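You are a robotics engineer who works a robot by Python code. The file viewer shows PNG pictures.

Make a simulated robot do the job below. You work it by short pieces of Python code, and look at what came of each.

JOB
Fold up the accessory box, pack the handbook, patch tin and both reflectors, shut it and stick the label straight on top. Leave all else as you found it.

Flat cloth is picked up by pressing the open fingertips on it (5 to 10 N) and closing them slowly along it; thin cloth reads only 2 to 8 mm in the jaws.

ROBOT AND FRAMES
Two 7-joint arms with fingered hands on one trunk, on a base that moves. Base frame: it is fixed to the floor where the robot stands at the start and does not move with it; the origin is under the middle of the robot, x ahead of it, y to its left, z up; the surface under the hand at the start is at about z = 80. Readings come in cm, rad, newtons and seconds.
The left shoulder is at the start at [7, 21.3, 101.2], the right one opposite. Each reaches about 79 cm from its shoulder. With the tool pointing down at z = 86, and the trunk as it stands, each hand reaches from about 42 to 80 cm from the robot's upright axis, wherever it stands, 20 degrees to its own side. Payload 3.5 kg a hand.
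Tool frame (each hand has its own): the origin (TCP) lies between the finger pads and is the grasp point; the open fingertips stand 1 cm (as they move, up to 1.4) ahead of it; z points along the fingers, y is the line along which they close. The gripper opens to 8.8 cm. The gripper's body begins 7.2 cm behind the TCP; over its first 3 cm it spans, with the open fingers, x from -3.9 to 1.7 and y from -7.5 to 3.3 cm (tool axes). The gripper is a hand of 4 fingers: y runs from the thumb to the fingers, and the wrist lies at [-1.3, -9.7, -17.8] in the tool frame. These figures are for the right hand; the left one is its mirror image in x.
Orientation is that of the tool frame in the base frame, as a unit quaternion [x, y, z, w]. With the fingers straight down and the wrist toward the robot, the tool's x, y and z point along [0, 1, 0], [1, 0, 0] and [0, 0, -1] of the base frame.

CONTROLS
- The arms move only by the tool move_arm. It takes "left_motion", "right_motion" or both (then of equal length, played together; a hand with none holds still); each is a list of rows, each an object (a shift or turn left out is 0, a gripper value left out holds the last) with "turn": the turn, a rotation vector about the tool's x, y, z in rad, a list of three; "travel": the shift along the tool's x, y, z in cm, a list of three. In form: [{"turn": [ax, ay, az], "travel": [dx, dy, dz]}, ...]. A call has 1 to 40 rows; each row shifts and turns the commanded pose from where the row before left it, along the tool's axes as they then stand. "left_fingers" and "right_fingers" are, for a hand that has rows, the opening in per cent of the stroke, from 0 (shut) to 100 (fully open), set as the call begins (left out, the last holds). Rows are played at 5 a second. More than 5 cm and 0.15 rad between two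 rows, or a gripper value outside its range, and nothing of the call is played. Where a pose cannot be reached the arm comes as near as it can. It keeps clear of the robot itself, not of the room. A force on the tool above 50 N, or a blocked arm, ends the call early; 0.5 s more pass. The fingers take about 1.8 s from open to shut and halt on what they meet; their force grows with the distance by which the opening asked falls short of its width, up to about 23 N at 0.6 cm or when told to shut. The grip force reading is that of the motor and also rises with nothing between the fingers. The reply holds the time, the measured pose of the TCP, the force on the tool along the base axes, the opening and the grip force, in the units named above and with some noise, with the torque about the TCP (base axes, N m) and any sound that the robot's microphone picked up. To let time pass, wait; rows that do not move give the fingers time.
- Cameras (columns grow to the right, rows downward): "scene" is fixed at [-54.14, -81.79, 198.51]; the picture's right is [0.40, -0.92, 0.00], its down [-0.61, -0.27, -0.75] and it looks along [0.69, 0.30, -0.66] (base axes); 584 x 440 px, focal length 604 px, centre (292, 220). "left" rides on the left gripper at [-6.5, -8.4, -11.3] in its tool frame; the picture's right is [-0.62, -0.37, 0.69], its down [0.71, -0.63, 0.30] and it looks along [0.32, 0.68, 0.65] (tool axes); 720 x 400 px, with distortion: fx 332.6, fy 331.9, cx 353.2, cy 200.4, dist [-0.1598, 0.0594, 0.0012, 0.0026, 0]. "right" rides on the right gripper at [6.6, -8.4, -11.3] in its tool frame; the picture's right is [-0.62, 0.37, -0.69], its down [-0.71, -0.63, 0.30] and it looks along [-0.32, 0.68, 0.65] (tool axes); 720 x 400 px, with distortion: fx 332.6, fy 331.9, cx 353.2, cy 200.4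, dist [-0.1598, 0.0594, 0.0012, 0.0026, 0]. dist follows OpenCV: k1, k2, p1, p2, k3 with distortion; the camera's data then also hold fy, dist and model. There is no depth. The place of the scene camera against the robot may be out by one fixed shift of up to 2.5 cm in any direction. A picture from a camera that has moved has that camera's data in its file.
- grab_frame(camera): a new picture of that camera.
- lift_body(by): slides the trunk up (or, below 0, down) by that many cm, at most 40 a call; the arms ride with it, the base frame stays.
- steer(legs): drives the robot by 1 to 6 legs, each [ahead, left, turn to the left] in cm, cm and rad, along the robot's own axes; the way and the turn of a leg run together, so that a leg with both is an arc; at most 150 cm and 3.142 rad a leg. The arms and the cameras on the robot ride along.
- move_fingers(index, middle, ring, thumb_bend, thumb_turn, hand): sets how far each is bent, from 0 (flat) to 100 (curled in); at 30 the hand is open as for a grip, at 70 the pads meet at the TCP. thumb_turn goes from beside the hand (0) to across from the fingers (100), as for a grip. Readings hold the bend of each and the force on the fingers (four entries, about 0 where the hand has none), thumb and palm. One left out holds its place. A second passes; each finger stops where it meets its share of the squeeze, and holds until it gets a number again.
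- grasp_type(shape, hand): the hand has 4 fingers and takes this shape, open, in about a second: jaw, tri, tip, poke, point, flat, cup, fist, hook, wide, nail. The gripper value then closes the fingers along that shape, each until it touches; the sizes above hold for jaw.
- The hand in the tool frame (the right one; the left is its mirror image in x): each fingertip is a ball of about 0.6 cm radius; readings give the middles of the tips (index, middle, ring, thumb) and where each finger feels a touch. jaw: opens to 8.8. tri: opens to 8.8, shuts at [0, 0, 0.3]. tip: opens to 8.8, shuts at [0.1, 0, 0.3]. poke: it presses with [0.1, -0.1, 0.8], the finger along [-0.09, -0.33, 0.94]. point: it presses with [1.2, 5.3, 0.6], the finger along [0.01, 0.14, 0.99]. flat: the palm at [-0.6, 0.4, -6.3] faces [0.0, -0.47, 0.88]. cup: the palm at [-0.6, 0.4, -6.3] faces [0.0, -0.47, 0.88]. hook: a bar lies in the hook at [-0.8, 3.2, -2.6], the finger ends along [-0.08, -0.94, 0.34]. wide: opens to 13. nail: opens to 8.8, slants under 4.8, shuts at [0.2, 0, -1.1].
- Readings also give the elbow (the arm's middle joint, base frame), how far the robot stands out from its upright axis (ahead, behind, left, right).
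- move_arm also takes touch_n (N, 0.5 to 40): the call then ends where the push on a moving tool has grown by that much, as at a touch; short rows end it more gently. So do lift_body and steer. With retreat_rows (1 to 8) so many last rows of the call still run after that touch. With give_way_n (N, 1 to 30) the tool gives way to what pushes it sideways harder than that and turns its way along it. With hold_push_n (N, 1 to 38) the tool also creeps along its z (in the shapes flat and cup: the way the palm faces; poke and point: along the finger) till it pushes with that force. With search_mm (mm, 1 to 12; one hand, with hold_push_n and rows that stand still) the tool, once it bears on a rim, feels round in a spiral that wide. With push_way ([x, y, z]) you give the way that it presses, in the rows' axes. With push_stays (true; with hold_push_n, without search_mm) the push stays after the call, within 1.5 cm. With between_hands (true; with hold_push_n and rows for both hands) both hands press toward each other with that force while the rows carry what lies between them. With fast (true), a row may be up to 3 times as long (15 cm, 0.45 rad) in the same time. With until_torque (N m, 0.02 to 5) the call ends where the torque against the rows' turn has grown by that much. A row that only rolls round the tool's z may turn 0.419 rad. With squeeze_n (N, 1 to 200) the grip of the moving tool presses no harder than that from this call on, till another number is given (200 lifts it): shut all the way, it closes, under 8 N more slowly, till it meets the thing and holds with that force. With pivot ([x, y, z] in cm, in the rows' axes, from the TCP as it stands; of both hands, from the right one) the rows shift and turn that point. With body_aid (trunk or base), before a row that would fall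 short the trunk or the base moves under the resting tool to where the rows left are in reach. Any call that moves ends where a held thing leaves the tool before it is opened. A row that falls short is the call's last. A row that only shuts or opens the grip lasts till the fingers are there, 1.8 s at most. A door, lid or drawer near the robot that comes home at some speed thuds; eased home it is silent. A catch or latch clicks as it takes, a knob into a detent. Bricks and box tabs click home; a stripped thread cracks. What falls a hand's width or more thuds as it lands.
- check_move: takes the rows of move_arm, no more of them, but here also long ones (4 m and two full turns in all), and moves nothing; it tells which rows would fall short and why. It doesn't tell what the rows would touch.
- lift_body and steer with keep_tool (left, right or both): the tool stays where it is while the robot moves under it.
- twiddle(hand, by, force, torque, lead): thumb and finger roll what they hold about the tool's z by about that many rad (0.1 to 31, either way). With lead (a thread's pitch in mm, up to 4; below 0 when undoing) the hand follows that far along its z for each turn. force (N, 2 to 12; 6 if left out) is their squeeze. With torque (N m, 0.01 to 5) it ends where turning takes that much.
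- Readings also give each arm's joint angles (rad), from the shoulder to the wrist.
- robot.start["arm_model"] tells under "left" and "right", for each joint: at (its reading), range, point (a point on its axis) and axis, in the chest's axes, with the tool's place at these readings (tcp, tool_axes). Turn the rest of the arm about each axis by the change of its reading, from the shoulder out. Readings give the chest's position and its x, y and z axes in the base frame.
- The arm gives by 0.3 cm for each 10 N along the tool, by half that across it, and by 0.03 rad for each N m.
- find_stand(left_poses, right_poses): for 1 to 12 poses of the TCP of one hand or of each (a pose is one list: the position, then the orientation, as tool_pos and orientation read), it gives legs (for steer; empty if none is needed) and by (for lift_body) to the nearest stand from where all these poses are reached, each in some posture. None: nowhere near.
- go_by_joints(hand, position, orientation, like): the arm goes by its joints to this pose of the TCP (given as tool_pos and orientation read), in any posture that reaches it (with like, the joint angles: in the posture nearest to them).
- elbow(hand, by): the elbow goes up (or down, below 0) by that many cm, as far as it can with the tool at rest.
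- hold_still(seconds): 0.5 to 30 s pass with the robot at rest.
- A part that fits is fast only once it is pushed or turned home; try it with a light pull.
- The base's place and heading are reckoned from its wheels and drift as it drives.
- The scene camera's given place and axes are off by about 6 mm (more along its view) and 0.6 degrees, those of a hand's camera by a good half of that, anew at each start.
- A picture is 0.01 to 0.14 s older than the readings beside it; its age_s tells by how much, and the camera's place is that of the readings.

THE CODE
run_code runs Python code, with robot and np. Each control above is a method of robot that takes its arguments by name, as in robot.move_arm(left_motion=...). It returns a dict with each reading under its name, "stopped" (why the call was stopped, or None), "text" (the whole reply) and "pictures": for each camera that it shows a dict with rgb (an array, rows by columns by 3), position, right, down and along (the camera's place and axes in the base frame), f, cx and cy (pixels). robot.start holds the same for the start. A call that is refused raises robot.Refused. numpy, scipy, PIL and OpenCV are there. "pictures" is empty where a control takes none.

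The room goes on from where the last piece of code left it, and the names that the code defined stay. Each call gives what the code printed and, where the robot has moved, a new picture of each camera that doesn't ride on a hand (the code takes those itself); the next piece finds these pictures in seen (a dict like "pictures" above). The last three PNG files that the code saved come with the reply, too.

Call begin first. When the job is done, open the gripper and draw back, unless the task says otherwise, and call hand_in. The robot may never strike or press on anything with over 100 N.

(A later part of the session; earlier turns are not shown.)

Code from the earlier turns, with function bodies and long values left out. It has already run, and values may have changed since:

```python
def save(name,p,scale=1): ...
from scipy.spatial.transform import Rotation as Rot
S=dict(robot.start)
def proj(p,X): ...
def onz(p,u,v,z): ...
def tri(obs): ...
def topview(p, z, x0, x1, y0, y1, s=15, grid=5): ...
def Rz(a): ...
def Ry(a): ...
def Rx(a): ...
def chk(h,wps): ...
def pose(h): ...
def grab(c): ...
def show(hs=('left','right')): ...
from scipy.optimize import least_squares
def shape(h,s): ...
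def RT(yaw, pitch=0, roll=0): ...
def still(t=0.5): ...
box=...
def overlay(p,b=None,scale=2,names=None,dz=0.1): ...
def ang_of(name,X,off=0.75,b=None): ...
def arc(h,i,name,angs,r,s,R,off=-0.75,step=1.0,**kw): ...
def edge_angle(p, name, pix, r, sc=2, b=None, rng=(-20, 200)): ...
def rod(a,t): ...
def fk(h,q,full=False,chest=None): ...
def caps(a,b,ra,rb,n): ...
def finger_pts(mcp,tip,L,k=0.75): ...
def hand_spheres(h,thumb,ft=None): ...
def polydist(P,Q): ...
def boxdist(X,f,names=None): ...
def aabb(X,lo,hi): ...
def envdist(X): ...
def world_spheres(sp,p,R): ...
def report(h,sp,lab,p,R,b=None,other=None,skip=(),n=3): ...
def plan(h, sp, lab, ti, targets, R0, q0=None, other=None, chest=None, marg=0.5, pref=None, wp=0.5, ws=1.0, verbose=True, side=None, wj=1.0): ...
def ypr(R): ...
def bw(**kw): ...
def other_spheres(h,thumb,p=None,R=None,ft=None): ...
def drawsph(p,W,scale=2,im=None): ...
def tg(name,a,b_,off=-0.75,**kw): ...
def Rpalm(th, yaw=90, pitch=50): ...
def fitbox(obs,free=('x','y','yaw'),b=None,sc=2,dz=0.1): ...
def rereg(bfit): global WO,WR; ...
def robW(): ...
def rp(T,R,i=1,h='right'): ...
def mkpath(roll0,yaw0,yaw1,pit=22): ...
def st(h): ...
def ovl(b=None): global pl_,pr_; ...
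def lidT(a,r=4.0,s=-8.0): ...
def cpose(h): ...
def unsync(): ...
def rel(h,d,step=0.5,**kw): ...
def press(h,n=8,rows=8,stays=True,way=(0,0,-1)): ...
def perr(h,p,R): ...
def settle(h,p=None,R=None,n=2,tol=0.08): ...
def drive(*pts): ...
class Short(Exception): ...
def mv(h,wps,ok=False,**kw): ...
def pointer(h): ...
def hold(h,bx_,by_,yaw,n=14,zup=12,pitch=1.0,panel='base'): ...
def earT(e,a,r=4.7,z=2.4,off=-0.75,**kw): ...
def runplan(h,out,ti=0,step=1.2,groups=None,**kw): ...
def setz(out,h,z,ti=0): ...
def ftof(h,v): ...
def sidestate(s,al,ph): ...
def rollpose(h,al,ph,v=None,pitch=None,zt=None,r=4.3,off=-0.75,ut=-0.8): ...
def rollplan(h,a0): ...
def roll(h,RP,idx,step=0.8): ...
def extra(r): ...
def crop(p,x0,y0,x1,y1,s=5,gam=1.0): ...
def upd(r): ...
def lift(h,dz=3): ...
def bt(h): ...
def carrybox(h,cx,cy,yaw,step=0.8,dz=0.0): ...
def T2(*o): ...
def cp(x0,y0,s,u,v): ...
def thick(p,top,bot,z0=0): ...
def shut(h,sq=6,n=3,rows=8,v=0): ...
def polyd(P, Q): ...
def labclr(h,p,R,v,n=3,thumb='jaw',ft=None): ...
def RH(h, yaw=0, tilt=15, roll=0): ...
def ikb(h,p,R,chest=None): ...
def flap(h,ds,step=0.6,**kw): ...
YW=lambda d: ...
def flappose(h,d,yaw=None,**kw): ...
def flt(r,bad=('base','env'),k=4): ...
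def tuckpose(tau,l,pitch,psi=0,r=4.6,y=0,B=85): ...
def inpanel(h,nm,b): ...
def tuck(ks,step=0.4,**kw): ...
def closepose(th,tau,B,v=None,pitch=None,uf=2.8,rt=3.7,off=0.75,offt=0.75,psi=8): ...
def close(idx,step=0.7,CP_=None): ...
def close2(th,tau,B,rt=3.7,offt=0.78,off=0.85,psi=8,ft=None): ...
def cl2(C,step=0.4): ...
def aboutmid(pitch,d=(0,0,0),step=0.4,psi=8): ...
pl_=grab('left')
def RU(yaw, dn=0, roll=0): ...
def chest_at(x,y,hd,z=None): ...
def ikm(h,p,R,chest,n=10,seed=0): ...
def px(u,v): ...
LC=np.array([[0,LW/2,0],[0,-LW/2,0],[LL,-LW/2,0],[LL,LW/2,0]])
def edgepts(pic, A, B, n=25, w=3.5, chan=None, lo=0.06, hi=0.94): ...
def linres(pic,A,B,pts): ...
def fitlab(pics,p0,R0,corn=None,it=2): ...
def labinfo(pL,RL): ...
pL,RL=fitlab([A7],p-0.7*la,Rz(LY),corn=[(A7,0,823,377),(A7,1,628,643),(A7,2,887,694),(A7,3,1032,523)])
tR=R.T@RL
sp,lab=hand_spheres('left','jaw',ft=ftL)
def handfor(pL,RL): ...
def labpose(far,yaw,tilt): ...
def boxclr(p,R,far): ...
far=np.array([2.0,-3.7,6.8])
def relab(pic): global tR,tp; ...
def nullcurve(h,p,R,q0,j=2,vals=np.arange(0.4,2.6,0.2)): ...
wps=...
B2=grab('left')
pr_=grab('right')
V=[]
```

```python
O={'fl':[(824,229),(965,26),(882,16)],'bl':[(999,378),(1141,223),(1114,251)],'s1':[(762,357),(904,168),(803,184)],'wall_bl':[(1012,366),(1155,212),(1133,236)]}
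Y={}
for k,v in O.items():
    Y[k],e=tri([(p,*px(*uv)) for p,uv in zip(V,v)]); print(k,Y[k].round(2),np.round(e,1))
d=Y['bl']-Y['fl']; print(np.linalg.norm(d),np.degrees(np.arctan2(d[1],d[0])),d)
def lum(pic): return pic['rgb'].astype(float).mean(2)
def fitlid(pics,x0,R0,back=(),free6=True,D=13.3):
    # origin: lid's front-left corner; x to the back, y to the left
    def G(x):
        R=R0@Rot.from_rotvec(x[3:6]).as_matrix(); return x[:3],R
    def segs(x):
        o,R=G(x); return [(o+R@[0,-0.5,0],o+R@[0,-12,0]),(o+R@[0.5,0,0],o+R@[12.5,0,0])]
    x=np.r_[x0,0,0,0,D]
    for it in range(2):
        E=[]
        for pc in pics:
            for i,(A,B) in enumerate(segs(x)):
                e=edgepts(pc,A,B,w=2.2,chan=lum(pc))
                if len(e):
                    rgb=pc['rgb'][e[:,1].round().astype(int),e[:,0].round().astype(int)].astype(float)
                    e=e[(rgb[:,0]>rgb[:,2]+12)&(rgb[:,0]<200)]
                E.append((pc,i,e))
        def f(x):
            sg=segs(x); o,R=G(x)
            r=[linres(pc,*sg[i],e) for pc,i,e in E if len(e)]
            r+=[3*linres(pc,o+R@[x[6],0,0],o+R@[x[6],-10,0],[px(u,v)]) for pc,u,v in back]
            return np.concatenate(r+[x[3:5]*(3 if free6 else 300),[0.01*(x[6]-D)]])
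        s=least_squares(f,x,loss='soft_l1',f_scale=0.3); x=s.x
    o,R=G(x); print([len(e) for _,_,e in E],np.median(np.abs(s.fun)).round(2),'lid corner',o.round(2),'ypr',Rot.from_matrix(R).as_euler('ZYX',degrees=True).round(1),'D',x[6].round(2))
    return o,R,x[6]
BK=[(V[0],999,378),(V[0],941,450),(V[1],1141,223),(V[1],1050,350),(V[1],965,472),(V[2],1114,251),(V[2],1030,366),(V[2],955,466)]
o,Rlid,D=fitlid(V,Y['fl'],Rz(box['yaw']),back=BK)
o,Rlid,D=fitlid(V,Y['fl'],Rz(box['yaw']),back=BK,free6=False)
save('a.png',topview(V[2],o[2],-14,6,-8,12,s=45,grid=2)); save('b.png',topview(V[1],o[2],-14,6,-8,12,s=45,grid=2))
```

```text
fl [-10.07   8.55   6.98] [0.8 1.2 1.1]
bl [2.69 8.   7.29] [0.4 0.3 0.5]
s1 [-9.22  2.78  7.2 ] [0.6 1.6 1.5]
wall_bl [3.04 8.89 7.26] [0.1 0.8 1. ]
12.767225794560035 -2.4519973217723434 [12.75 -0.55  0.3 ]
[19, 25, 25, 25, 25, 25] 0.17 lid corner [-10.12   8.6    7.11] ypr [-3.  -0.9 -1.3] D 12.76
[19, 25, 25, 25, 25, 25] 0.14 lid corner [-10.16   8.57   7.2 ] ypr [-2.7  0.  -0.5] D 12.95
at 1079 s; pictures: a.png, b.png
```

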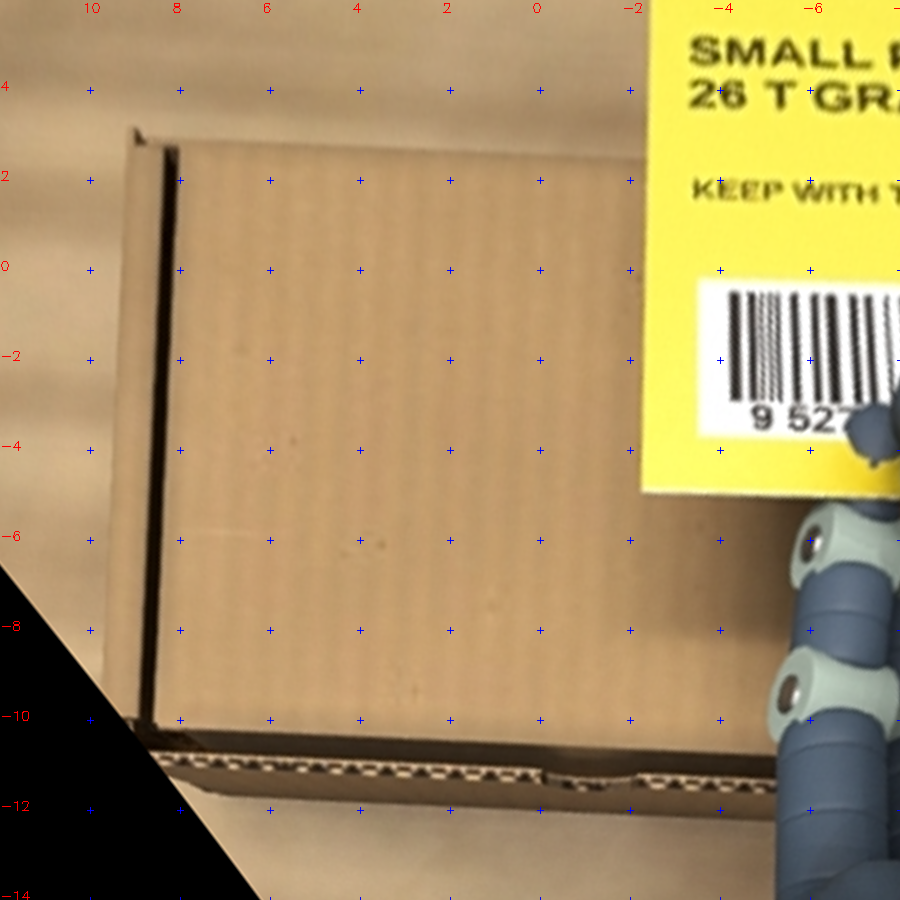

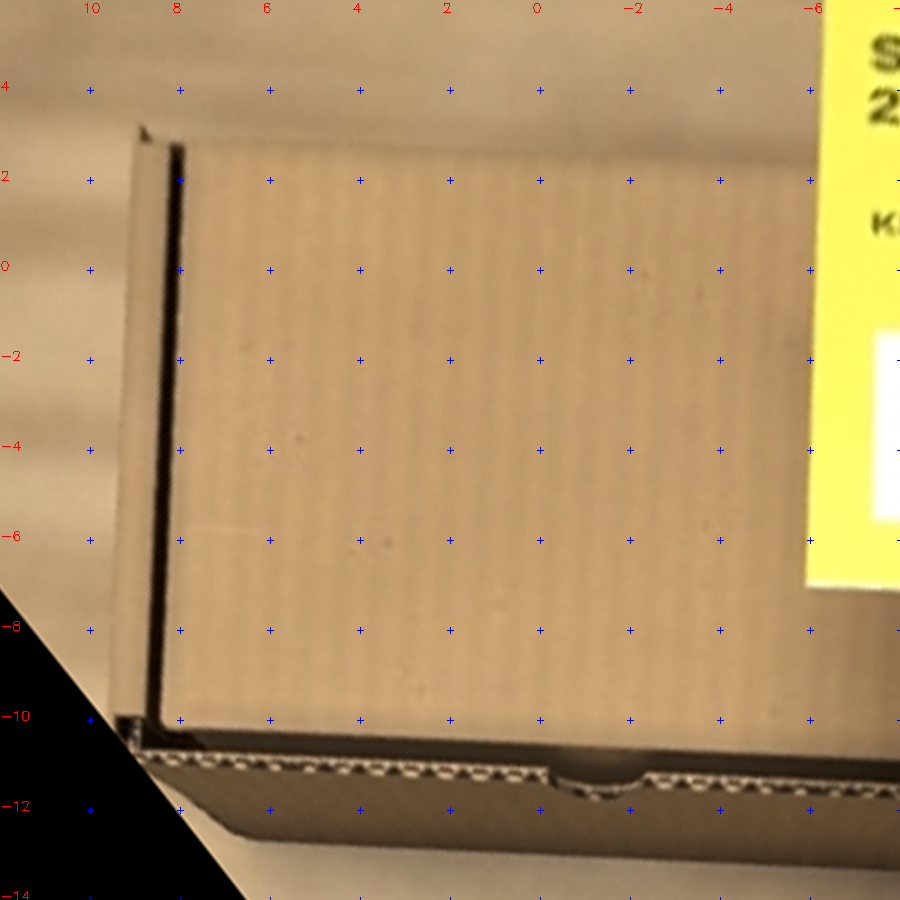

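```python
LYAW=-2.7; box['yaw']=LYAW; Rb=Rz(LYAW); lidc=o+Rb@[6.475,-9.75,0]; print(lidc)
far=o+Rb@[12.95-0.8,-9.75-2.4,0]; print(far)
shape('right','poke'); still(1.0); print(S['right_fingertips'])
fr_=np.array(S['right_fingertips']); spR,labR=hand_spheres('right','jaw',ft=fr_)
pf,Rf=handfor(*labpose(far,LYAW,15)); CL=pf+sp[:,:3]@Rf.T
for yw in (60,70,80,90):
  for pt_ in (10,20):
    R=RT(yw,pt_); p=far+Rb@[-1.3,0,1.0]-R@fr_[0]
    C=p+spR[:,:3]@R.T; d=np.linalg.norm(C[:,None]-CL[None],axis=2)-spR[:,3,None]-sp[None,:,3]; i,j=np.unravel_index(d.argmin(),d.shape)
    q,e,m=ikb('right',p,R); print(yw,pt_,'clr',d.min().round(1),labR[i],lab[j],q.round(2),round(e,2),round(m,2),'tips z',(p+fr_@R.T)[:,2].round(1))
save('a.png',grab('right'),1.5)
```

```text
[-4.15 -1.47  7.2 ]
[ 1.4  -4.14  7.2 ]
[[0.21, 0.19, 0.29], [-0.69, -0.22, -3.94], [-2.09, -0.64, -4.67], [0.47, -0.2, -3.47]]
60 10 clr 2.5 cam wrist [ 1.46  0.13  1.13  0.99  0.31 -0.01 -1.38] 0.0 0.54 tips z [ 8.2 12.3 12.9 11.8]
60 20 clr 2.4 cam palm [ 1.43  0.22  1.06  1.11  0.04  0.08 -1.4 ] 0.0 0.62 tips z [ 8.2 12.  12.6 11.6]
70 10 clr 4.6 cam wrist [ 1.47  0.1   1.05  0.87  0.24 -0.24 -1.46] 0.0 0.5 tips z [ 8.2 12.3 12.9 11.8]
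70 20 clr 4.9 cam palm [ 1.43  0.19  1.01  0.98 -0.02 -0.17 -1.45] 0.0 0.59 tips z [ 8.2 12.  12.6 11.6]
80 10 clr 6.6 palm th [ 1.46  0.02  0.92  0.69  0.12 -0.51 -1.47] 0.0 0.43 tips z [ 8.2 12.3 12.9 11.8]
80 20 clr 6.5 palm th [ 1.4   0.13  0.97  0.78 -0.08 -0.45 -1.5 ] 0.0 0.53 tips z [ 8.2 12.  12.6 11.6]
90 10 clr 6.9 palm th [ 1.33 -0.14  0.81  0.24 -0.   -0.88 -1.48] 0.06 0.21 tips z [ 8.2 12.3 12.9 11.8]
90 20 clr 6.9 palm th [ 1.3  -0.02  1.02  0.37 -0.03 -0.83 -1.63] 0.01 0.33 tips z [ 8.2 12.  12.6 11.6]
at 1082 s; pictures: scene, a.png
```

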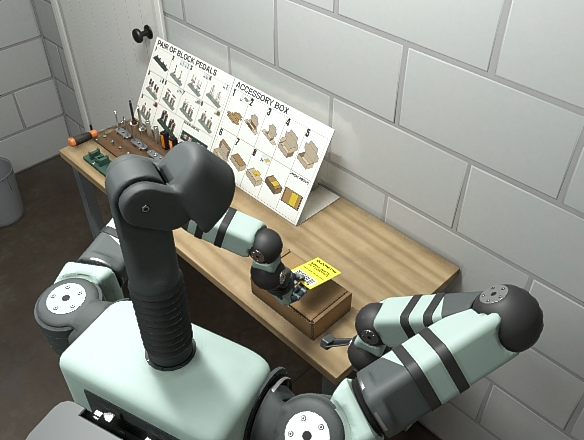

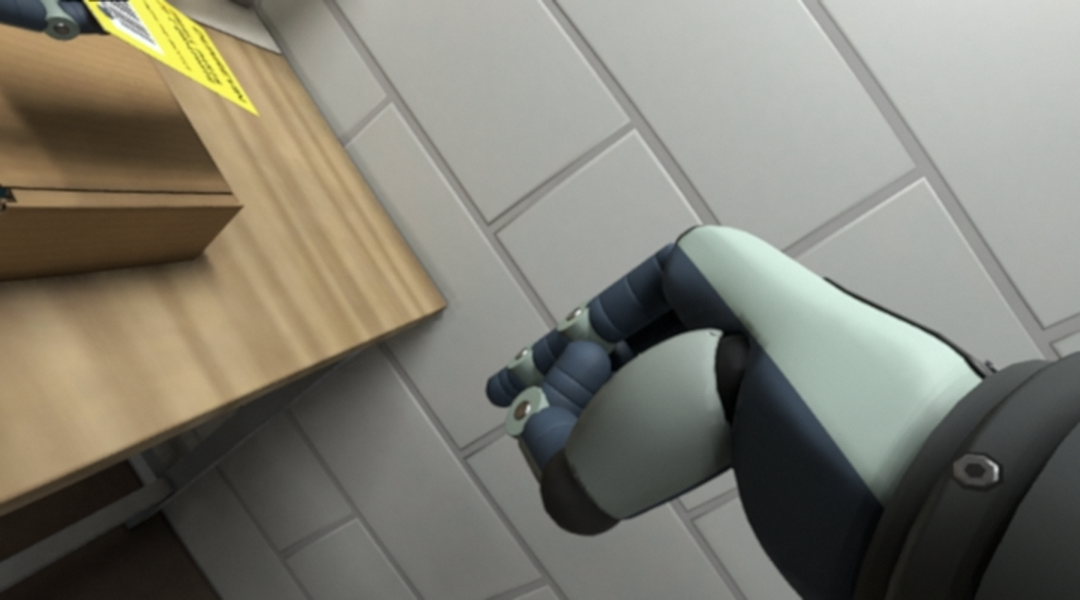

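```python
RR=RT(75,15); unsync()
mv('right',[(np.array([-5,-24,18.]),RT(40,20)),(np.array([1.5,-15,11.5]),RR)],step=2.0,astep=0.1)
TILT=15.5
mv('left',[handfor(*labpose(far+[0,0,2.2],LYAW,TILT))],step=1.0,astep=0.05); still(0.7)
def look():
    global pl_,pr_,pL,RL
    pl_=grab('left'); pr_=grab('right'); pL,RL=relab(pl_); c=pL+LC@RL.T
    print('label corners in lid frame (from front-left corner)\n',((c-o)@Rb).round(2))
    save('a.png',pl_,2); save('b.png',pr_,2)
look()
o2,R2_,D2=fitlid([V[0],V[2],pl_],o,Rb,back=BK[:2]+BK[5:],free6=False)
```

```text
right p [  1.3  -14.78  11.39] F [-0.53 -0.61  0.3 ] w 0.01 ff [0.1, 0.0, 0.0, 0.1, 0.0, 0.1] j [ 1.66  0.39  0.74  1.21 -0.14 -0.31 -1.39]
  left p [-9.02 -3.66 11.73] F [-1.5   0.64 -0.1 ] w 0.0 ff [6.5, 1.8, 1.2, 0.0, 9.6, 0.0] j [1.59 0.34 1.18 1.78 1.07 0.63 2.56]
n [11, 25, 25, 25] med res 0.05
label front [-9.67 -3.48 12.37] ypr [-4.  15.9  0.5]
  change in hand [-0.04  0.08  0.11] [ 0.8  0.5 -1.4]
label corners in lid frame (from front-left corner)
 [[  1.16  -8.21   5.2 ]
 [  0.97 -15.81   5.14]
 [ 11.92 -16.06   2.01]
 [ 12.11  -8.46   2.07]]
[19, 25, 25, 25, 24, 25] 0.12 lid corner [-10.23   8.54   7.33] ypr [-2.5 -0.  -0. ] D 12.9
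at 1087 s; pictures: scene, a.png, b.png
```

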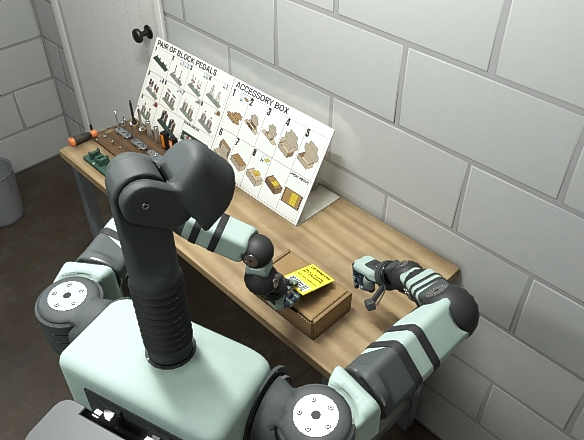

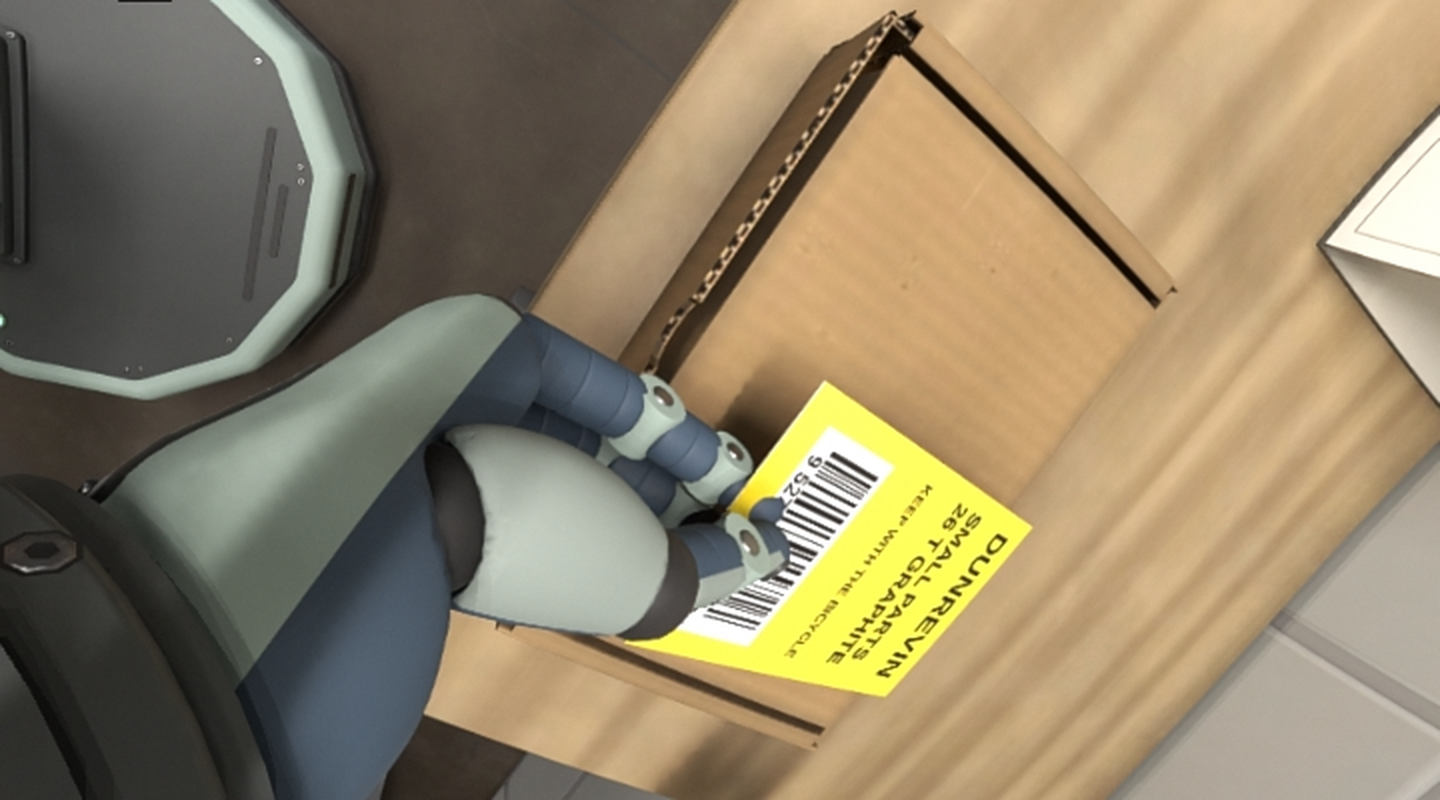

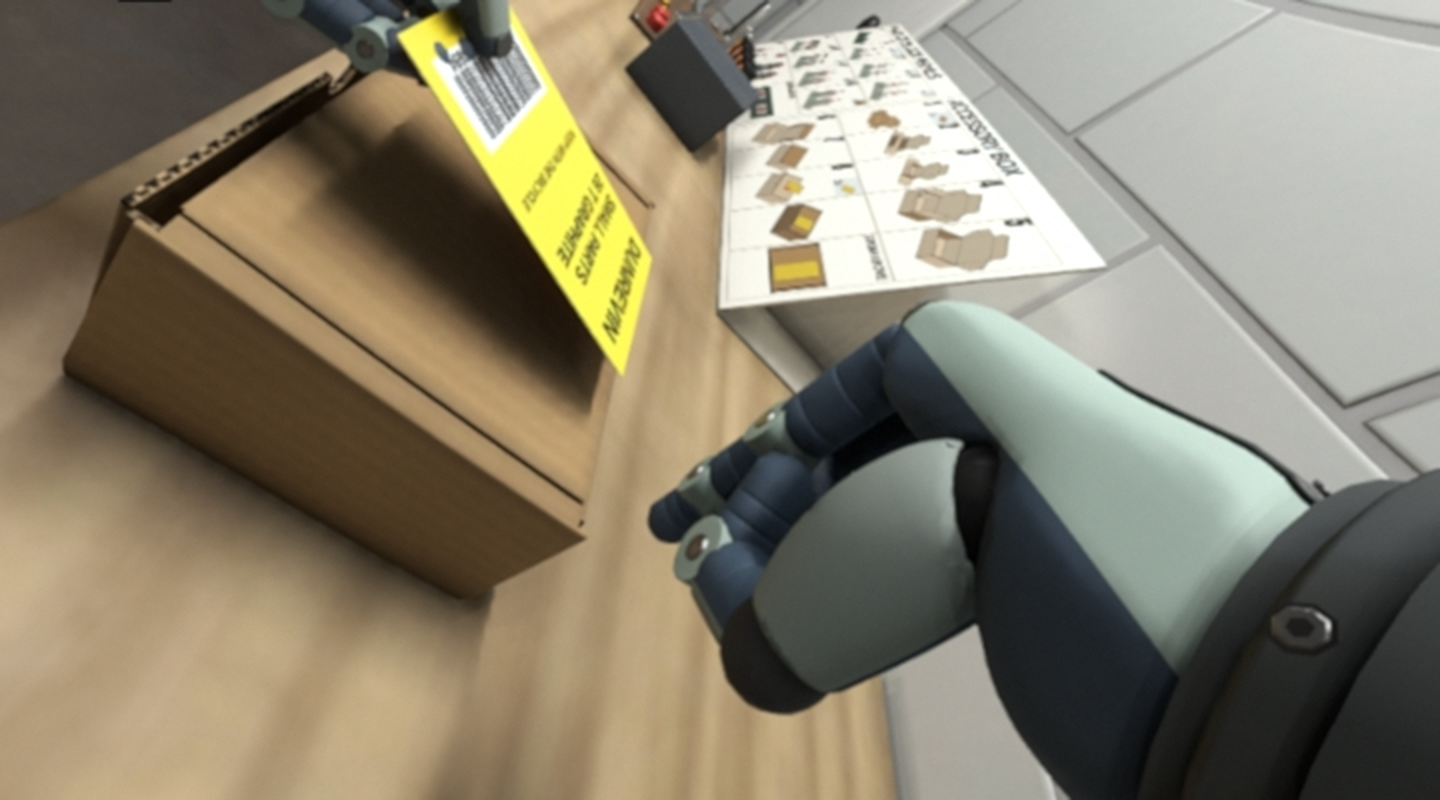

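```python
def lid1(pc,o,yaw,verbose=True):
    # lid rectangle of known size from a single picture: front, left, right edges (dark gaps) + level
    x=np.r_[o,yaw,0,0]
    def G(x): return x[:3],Rz(x[3])@Ry(x[4])@Rx(x[5])
    def segs(x):
        o,R=G(x); return [(o+R@[0,-0.5,0],o+R@[0,-9,0]),(o+R@[0.5,0,0],o+R@[12.6,0,0]),(o+R@[1,-19.5,0],o+R@[12.6,-19.5,0])]
    for it in range(2):
        E=[]
        for i,(A,B) in enumerate(segs(x)):
            e=edgepts(pc,A,B,w=2.2,chan=lum(pc))
            if len(e):
                rgb=pc['rgb'][e[:,1].round().astype(int),e[:,0].round().astype(int)].astype(float)
                e=e[(rgb[:,0]>rgb[:,2]+12)&(rgb[:,0]<190)]
            E.append(e)
        def f(x):
            sg=segs(x); return np.concatenate([linres(pc,*sg[i],e) for i,e in enumerate(E) if len(e)]+[x[4:]*0.5,[(x[2]-7.25)*1.0]])
        s=least_squares(f,x,loss='soft_l1',f_scale=0.3); x=s.x
    if verbose: print('lid1',[len(e) for e in E],np.median(np.abs(s.fun)).round(2),x.round(2))
    return G(x)
o1,R1=lid1(pl_,o2,-2.5)
print(((pL+LC@RL.T-o1)@R1).round(2), (onz(pl_,*px(1155,308),o1[2])-o1)@R1,(onz(pl_,*px(826,730),o1[2])-o1)@R1)
o=o2.copy(); LYAW=-2.55; Rb=Rz(LYAW); far=o+Rb@[12.95-0.8,-9.75-2.4,0]
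def servo(dz,step=0.5,gain=1.0):
    # move the commanded pose by the label's measured error
    pt_,Rt=labpose(far+[0,0,dz],LYAW,TILT); dR=Rt@RL.T; p,R=cpose('left'); pm,_=pose('left')
    mv('left',[(p+(pt_+dR@(pm-pL)-pm)*gain,dR@R)],step=step,astep=0.03); still(0.6)
servo(0.8); look(); o1,R1=lid1(pl_,o,LYAW); print(((pL+LC@RL.T-o1)@R1).round(2))
```

```text
lid1 [25, 25, 25] 0.05 [-10.29   8.49   7.45  -2.58  -0.15   0.  ]
[[  1.28  -8.13   4.95]
 [  1.08 -15.72   4.89]
 [ 12.03 -15.99   1.73]
 [ 12.23  -8.4    1.79]] [12.64  0.02 -0.03] [ 12.78 -19.2   -0.03]
  left p [-8.7  -3.77 10.61] F [0.06 0.13 0.7 ] w 0.0 ff [6.2, 1.9, 1.0, 0.0, 9.4, 0.0] j [1.57 0.32 1.17 1.75 1.04 0.65 2.57]
n [11, 24, 25, 25] med res 0.04
label front [-9.42 -3.66 11.23] ypr [-1.6 15.1  1.4]
  change in hand [ 0.05  0.   -0.09] [ 1.1 -0.5  1.3]
label corners in lid frame (from front-left corner)
 [[  1.31  -8.35   4.  ]
 [  1.39 -15.95   3.82]
 [ 12.39 -15.76   0.84]
 [ 12.31  -8.17   1.02]]
lid1 [25, 25, 25] 0.04 [-10.26   8.53   7.43  -2.65  -0.19   0.12]
[[  1.37  -8.33   3.9 ]
 [  1.46 -15.93   3.74]
 [ 12.45 -15.73   0.72]
 [ 12.36  -8.13   0.89]]
at 1089 s; pictures: scene, a.png, b.png
```

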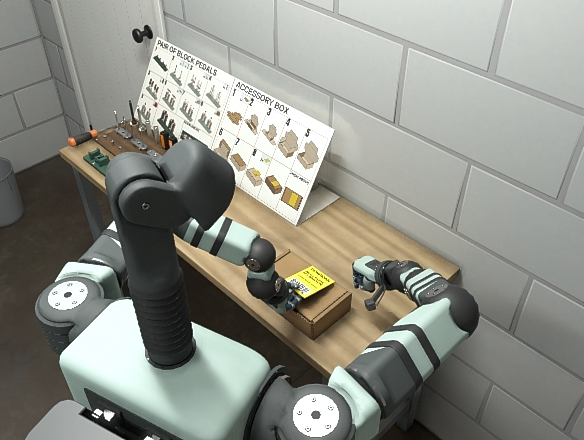

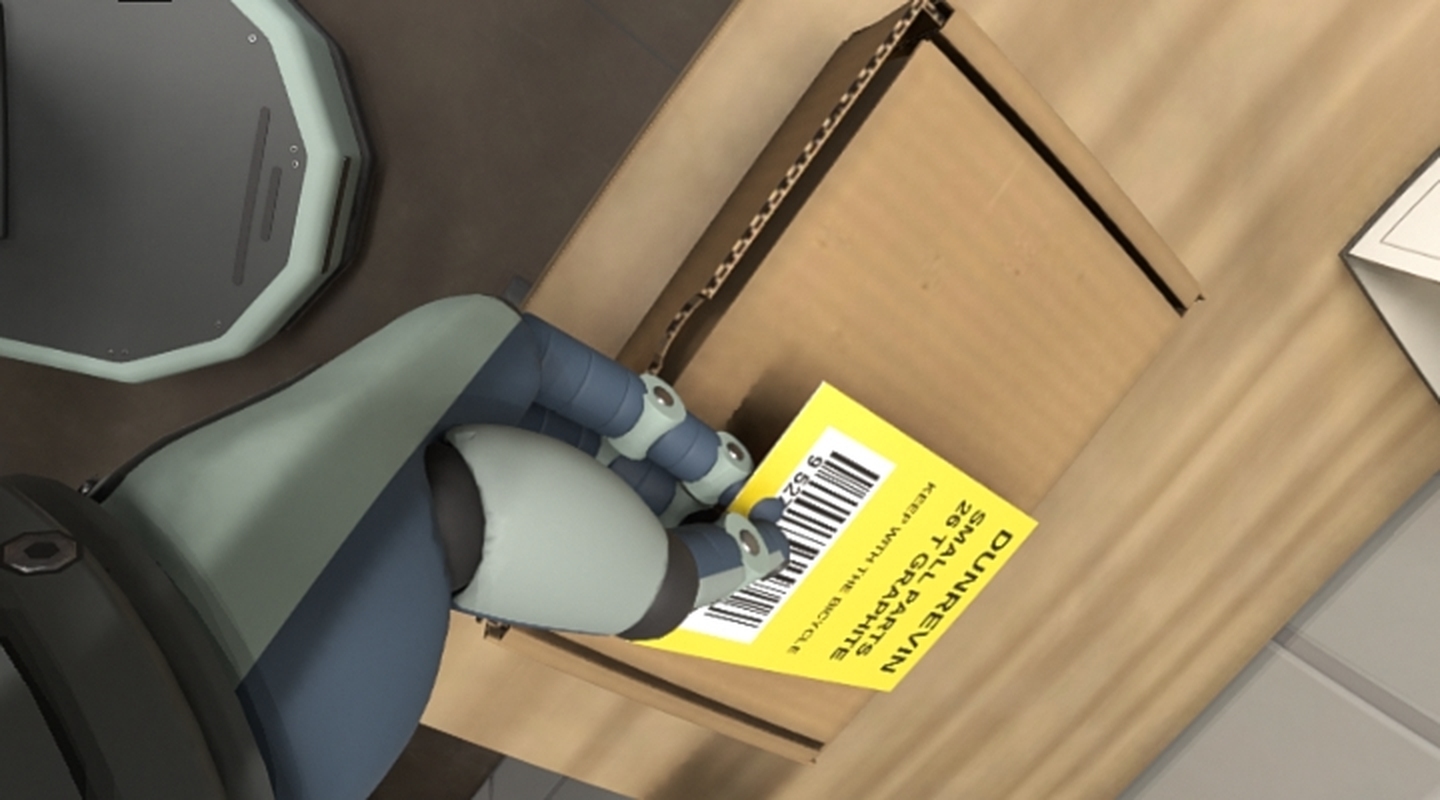

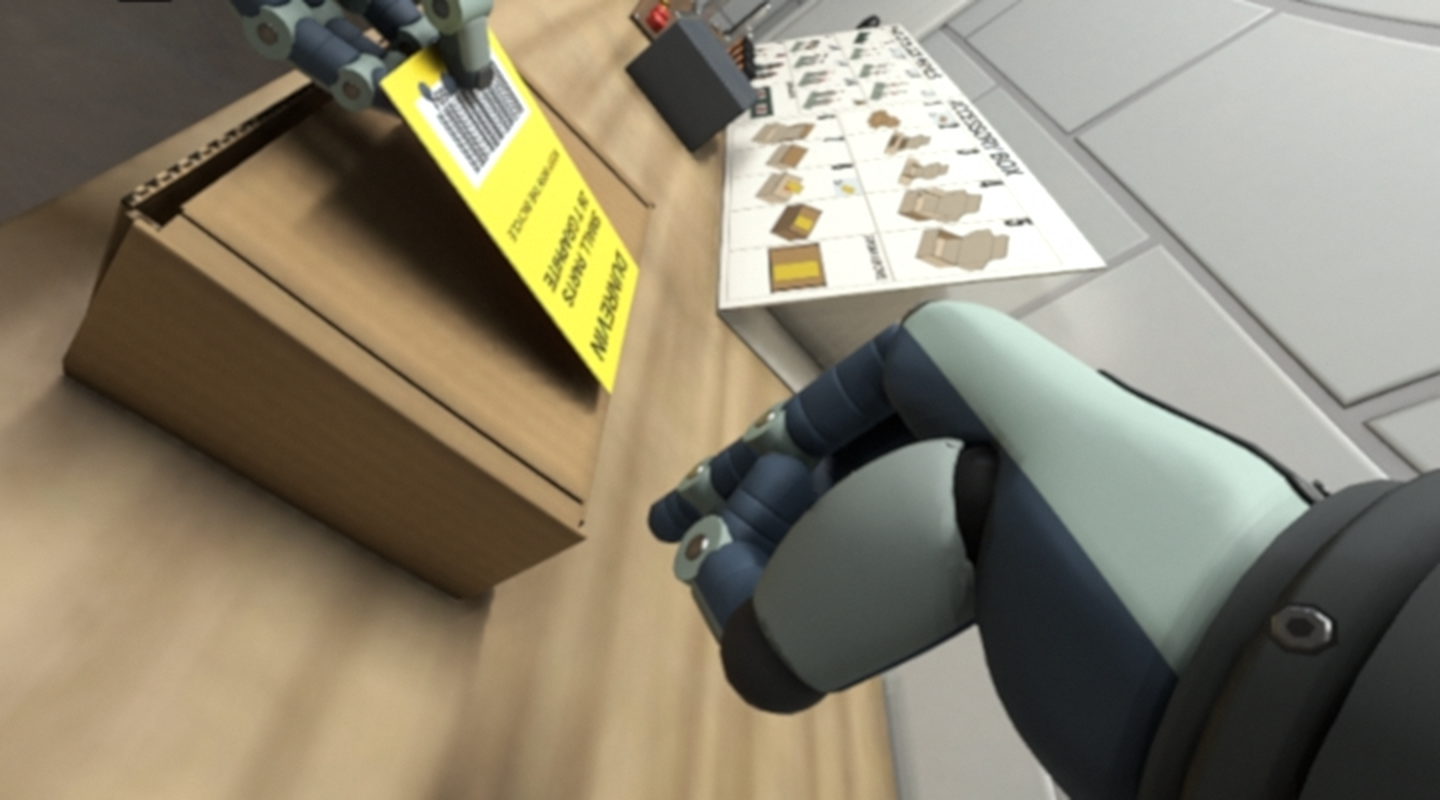

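```python
save('c.png',crop(pr_,520,180,700,560,s=6))
pLr,RLr=fitlab([pr_],pL,RL,corn=[(pr_,1,381,82),(pr_,2,610,393),(pr_,3,638,266),(pr_,0,492,30)],it=0+2); labinfo(pLr,RLr)
pts=[((0,-19.5),(181,210)),((12.95,-19.5),(584,501)),((12.95,0),(648,207))]
def f(x):
    R=Rz(x[3]); return np.concatenate([proj(pr_,x[:3]+R@[a,b,0])[0]-px(u,v) for (a,b),(u,v) in pts])
s=least_squares(f,np.r_[o,LYAW]); print(s.x.round(2),s.fun.round(1))
print(((pLr+LC@RLr.T-s.x[:3])@Rz(s.x[3])).round(2))
for nm,ul,ur in (('labBR',(890,691),(610,393)),('labBL',(1038,522),(638,266)),('lidBR',(822,745),(584,501)),('wallBR',(815,762),(582,523)),('lidBL',(1182,316),(648,207))):
    P,e=tri([(pl_,*px(*ul)),(pr_,*px(*ur))]); print(nm,((P-o)@Rb).round(2),np.round(e,1))
```

```text
n [10, 25, 25, 24] med res 0.05
label front [-9.26 -3.86 10.87] ypr [-0.9 15.4  2. ]
[-10.1    8.61   6.62  -2.01] [-0.3 -0.1  0.8 -0.4 -0.8  1. ]
[[  1.24  -8.64   4.38]
 [  1.32 -16.23   4.13]
 [ 12.31 -16.02   1.1 ]
 [ 12.23  -8.42   1.36]]
labBR [ 12.54 -15.86   0.58] [1.7 1.7]
labBL [12.39 -8.17  0.79] [1.6 1.2]
lidBR [ 13.05 -19.6   -0.42] [0.7 0.8]
wallBR [ 13.2  -20.36  -0.36] [1.9 2.3]
lidBL [13.13  0.26 -0.49] [2.  1.1]
at 1089 s; pictures: c.png
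```

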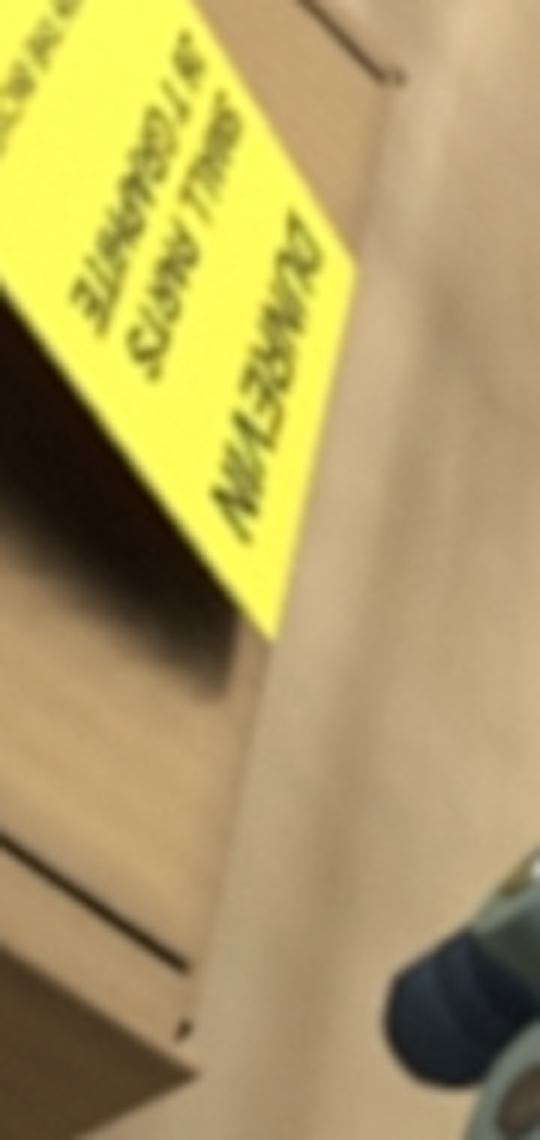

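```python
def avglab(n=4):
    global pL,RL,pl_
    P=[];Q=[];E=[]
    import io,contextlib
    for i in range(n):
        still(0.5); pl_=grab('left')
        with contextlib.redirect_stdout(io.StringIO()):
            a,b=relab(pl_); o1,R1=lid1(pl_,o,LYAW)
        P.append(a);Q.append(b); E.append(Rot.from_matrix(R1.T@b).as_euler('ZYX',degrees=True))
    pL=np.mean(P,0); RL=Rot.from_matrix(Q).mean().as_matrix(); print('label vs lid ypr',np.round(E,1).tolist()); print(((pL+LC@RL.T-o)@Rb).round(2).tolist())
avglab(4)
far=o+Rb@[12.2,-9.75-2.4,0]; LYAW=-2.6; TILT=15.8
servo(0.35,step=0.3); avglab(2); st('left')
pr_=grab('right'); save('a.png',pl_,2); save('b.png',crop(pr_,220,0,720,560,s=4))
```

```text
label vs lid ypr [[1.1, 15.3, 1.3], [1.1, 15.3, 1.3], [1.1, 15.3, 1.3], [1.1, 15.3, 1.3]]
[[1.32, -8.36, 3.99], [1.4, -15.95, 3.81], [12.41, -15.77, 0.84], [12.32, -8.17, 1.02]]
  left p [-8.75 -3.98 10.15] F [-0.57  0.12 -0.4 ] w 0.0 ff [6.3, 1.9, 1.0, 0.0, 9.4, 0.0] j [1.56 0.34 1.17 1.75 1.01 0.64 2.54]
label vs lid ypr [[0.2, 15.6, -0.2], [0.3, 15.8, -0.1]]
[[1.18, -8.6, 3.39], [1.2, -16.2, 3.42], [12.18, -16.18, 0.35], [12.16, -8.58, 0.32]]
   F [-0.2   0.57  0.5 ] ff [6.3, 1.8, 1.1, 0.1, 9.2, 0.0] other [-0.26  0.44 -0.3 ] [0.0, 0.0, 0.0, 0.0, 0.0, 0.1]
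at 1093 s; pictures: scene, a.png, b.png
```

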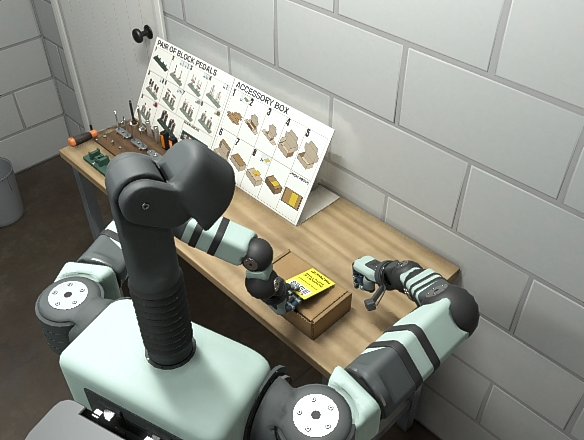

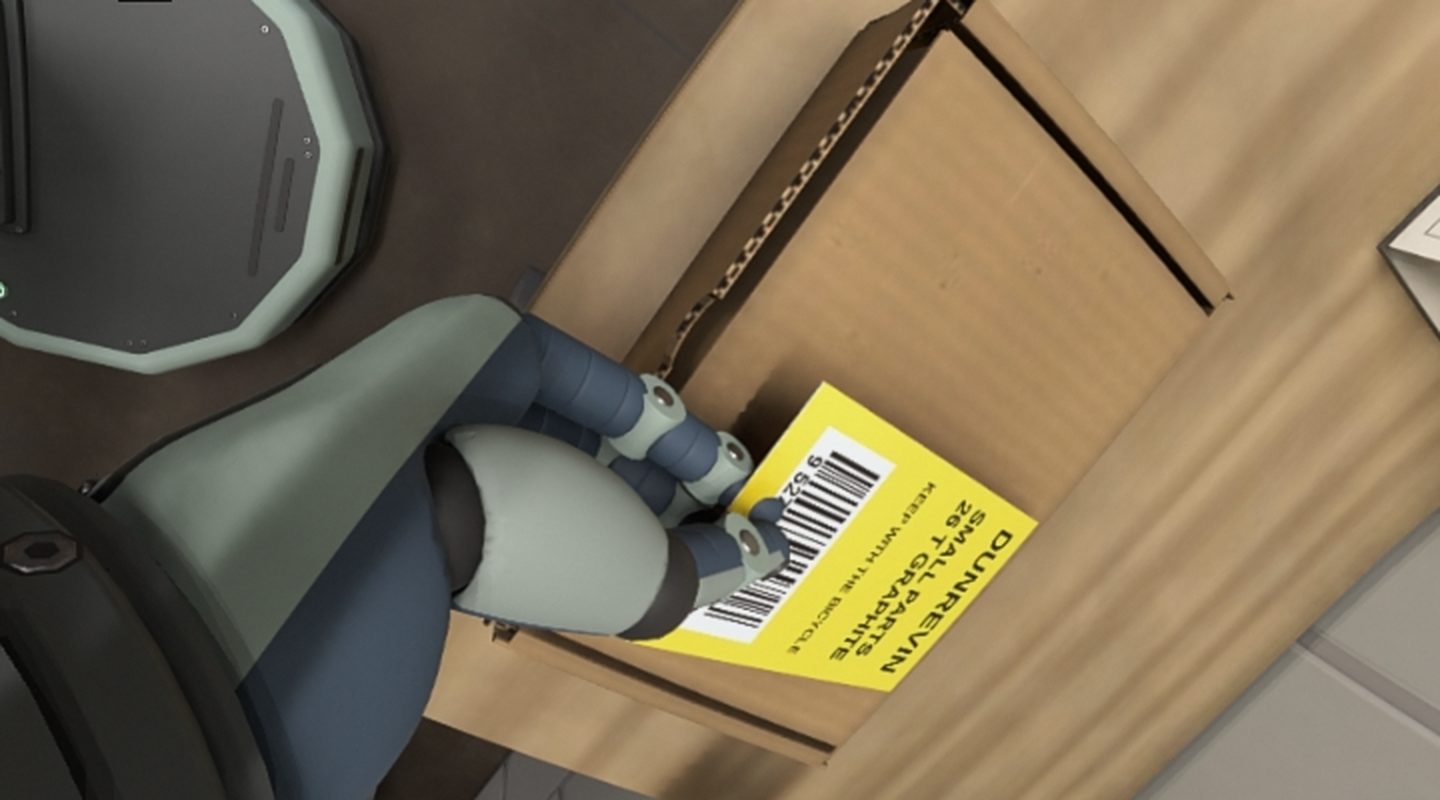

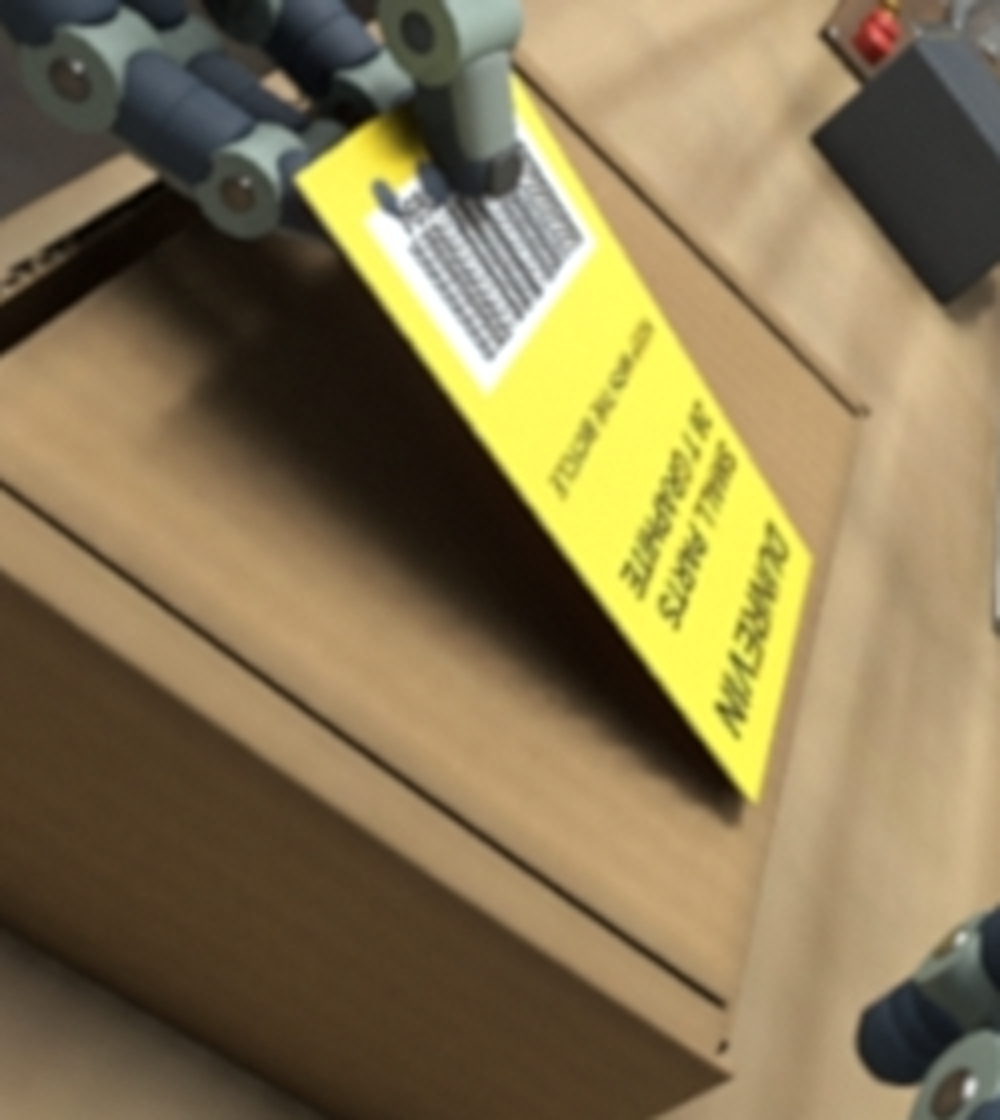

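```python
t0=tR.copy()
for i in range(4):
    rel('left',(0,0,-0.25),step=0.25,quiet=True); avglab(1); st('left')
    dd=Rot.from_matrix(t0.T@tR).as_rotvec(degrees=True); print('in hand',dd.round(1))
    if dd[1]<-0.7: break
pr_=grab('right'); save('a.png',pl_,2); save('b.png',crop(pr_,220,0,720,560,s=4))
```

```text
label vs lid ypr [[0.1, 15.7, -0.3]]
[[1.32, -8.51, 2.99], [1.33, -16.11, 3.02], [12.32, -16.11, -0.02], [12.31, -8.51, -0.05]]
   F [-0.25  1.29  0.  ] ff [6.2, 1.8, 1.1, 0.1, 9.2, 0.0] other [ 0.32 -0.31 -0.4 ] [0.1, 0.0, 0.0, 0.0, 0.0, 0.0]
in hand [ 0.1 -0.1 -0.1]
label vs lid ypr [[0.1, 15.6, -0.4]]
[[1.19, -8.52, 2.86], [1.21, -16.12, 2.88], [12.21, -16.1, -0.12], [12.19, -8.5, -0.14]]
   F [0.22 0.29 0.  ] ff [6.3, 1.8, 1.0, 0.0, 9.3, 0.0] other [-0.16 -0.16 -0.5 ] [0.0, 0.0, 0.1, 0.0, 0.1, 0.0]
in hand [ 0.1 -0.3  0. ]
label vs lid ypr [[0.2, 14.6, -0.2]]
[[1.24, -8.46, 2.68], [1.29, -16.06, 2.7], [12.33, -16.01, -0.13], [12.29, -8.41, -0.15]]
   F [0.65 0.87 0.5 ] ff [6.3, 1.9, 1.1, 0.0, 9.5, 0.0] other [-0.57 -0.2  -0.6 ] [0.0, 0.0, 0.0, 0.1, 0.1, 0.0]
in hand [ 0.1 -1.2  0.1]
at 1096 s; pictures: scene, a.png, b.png
```

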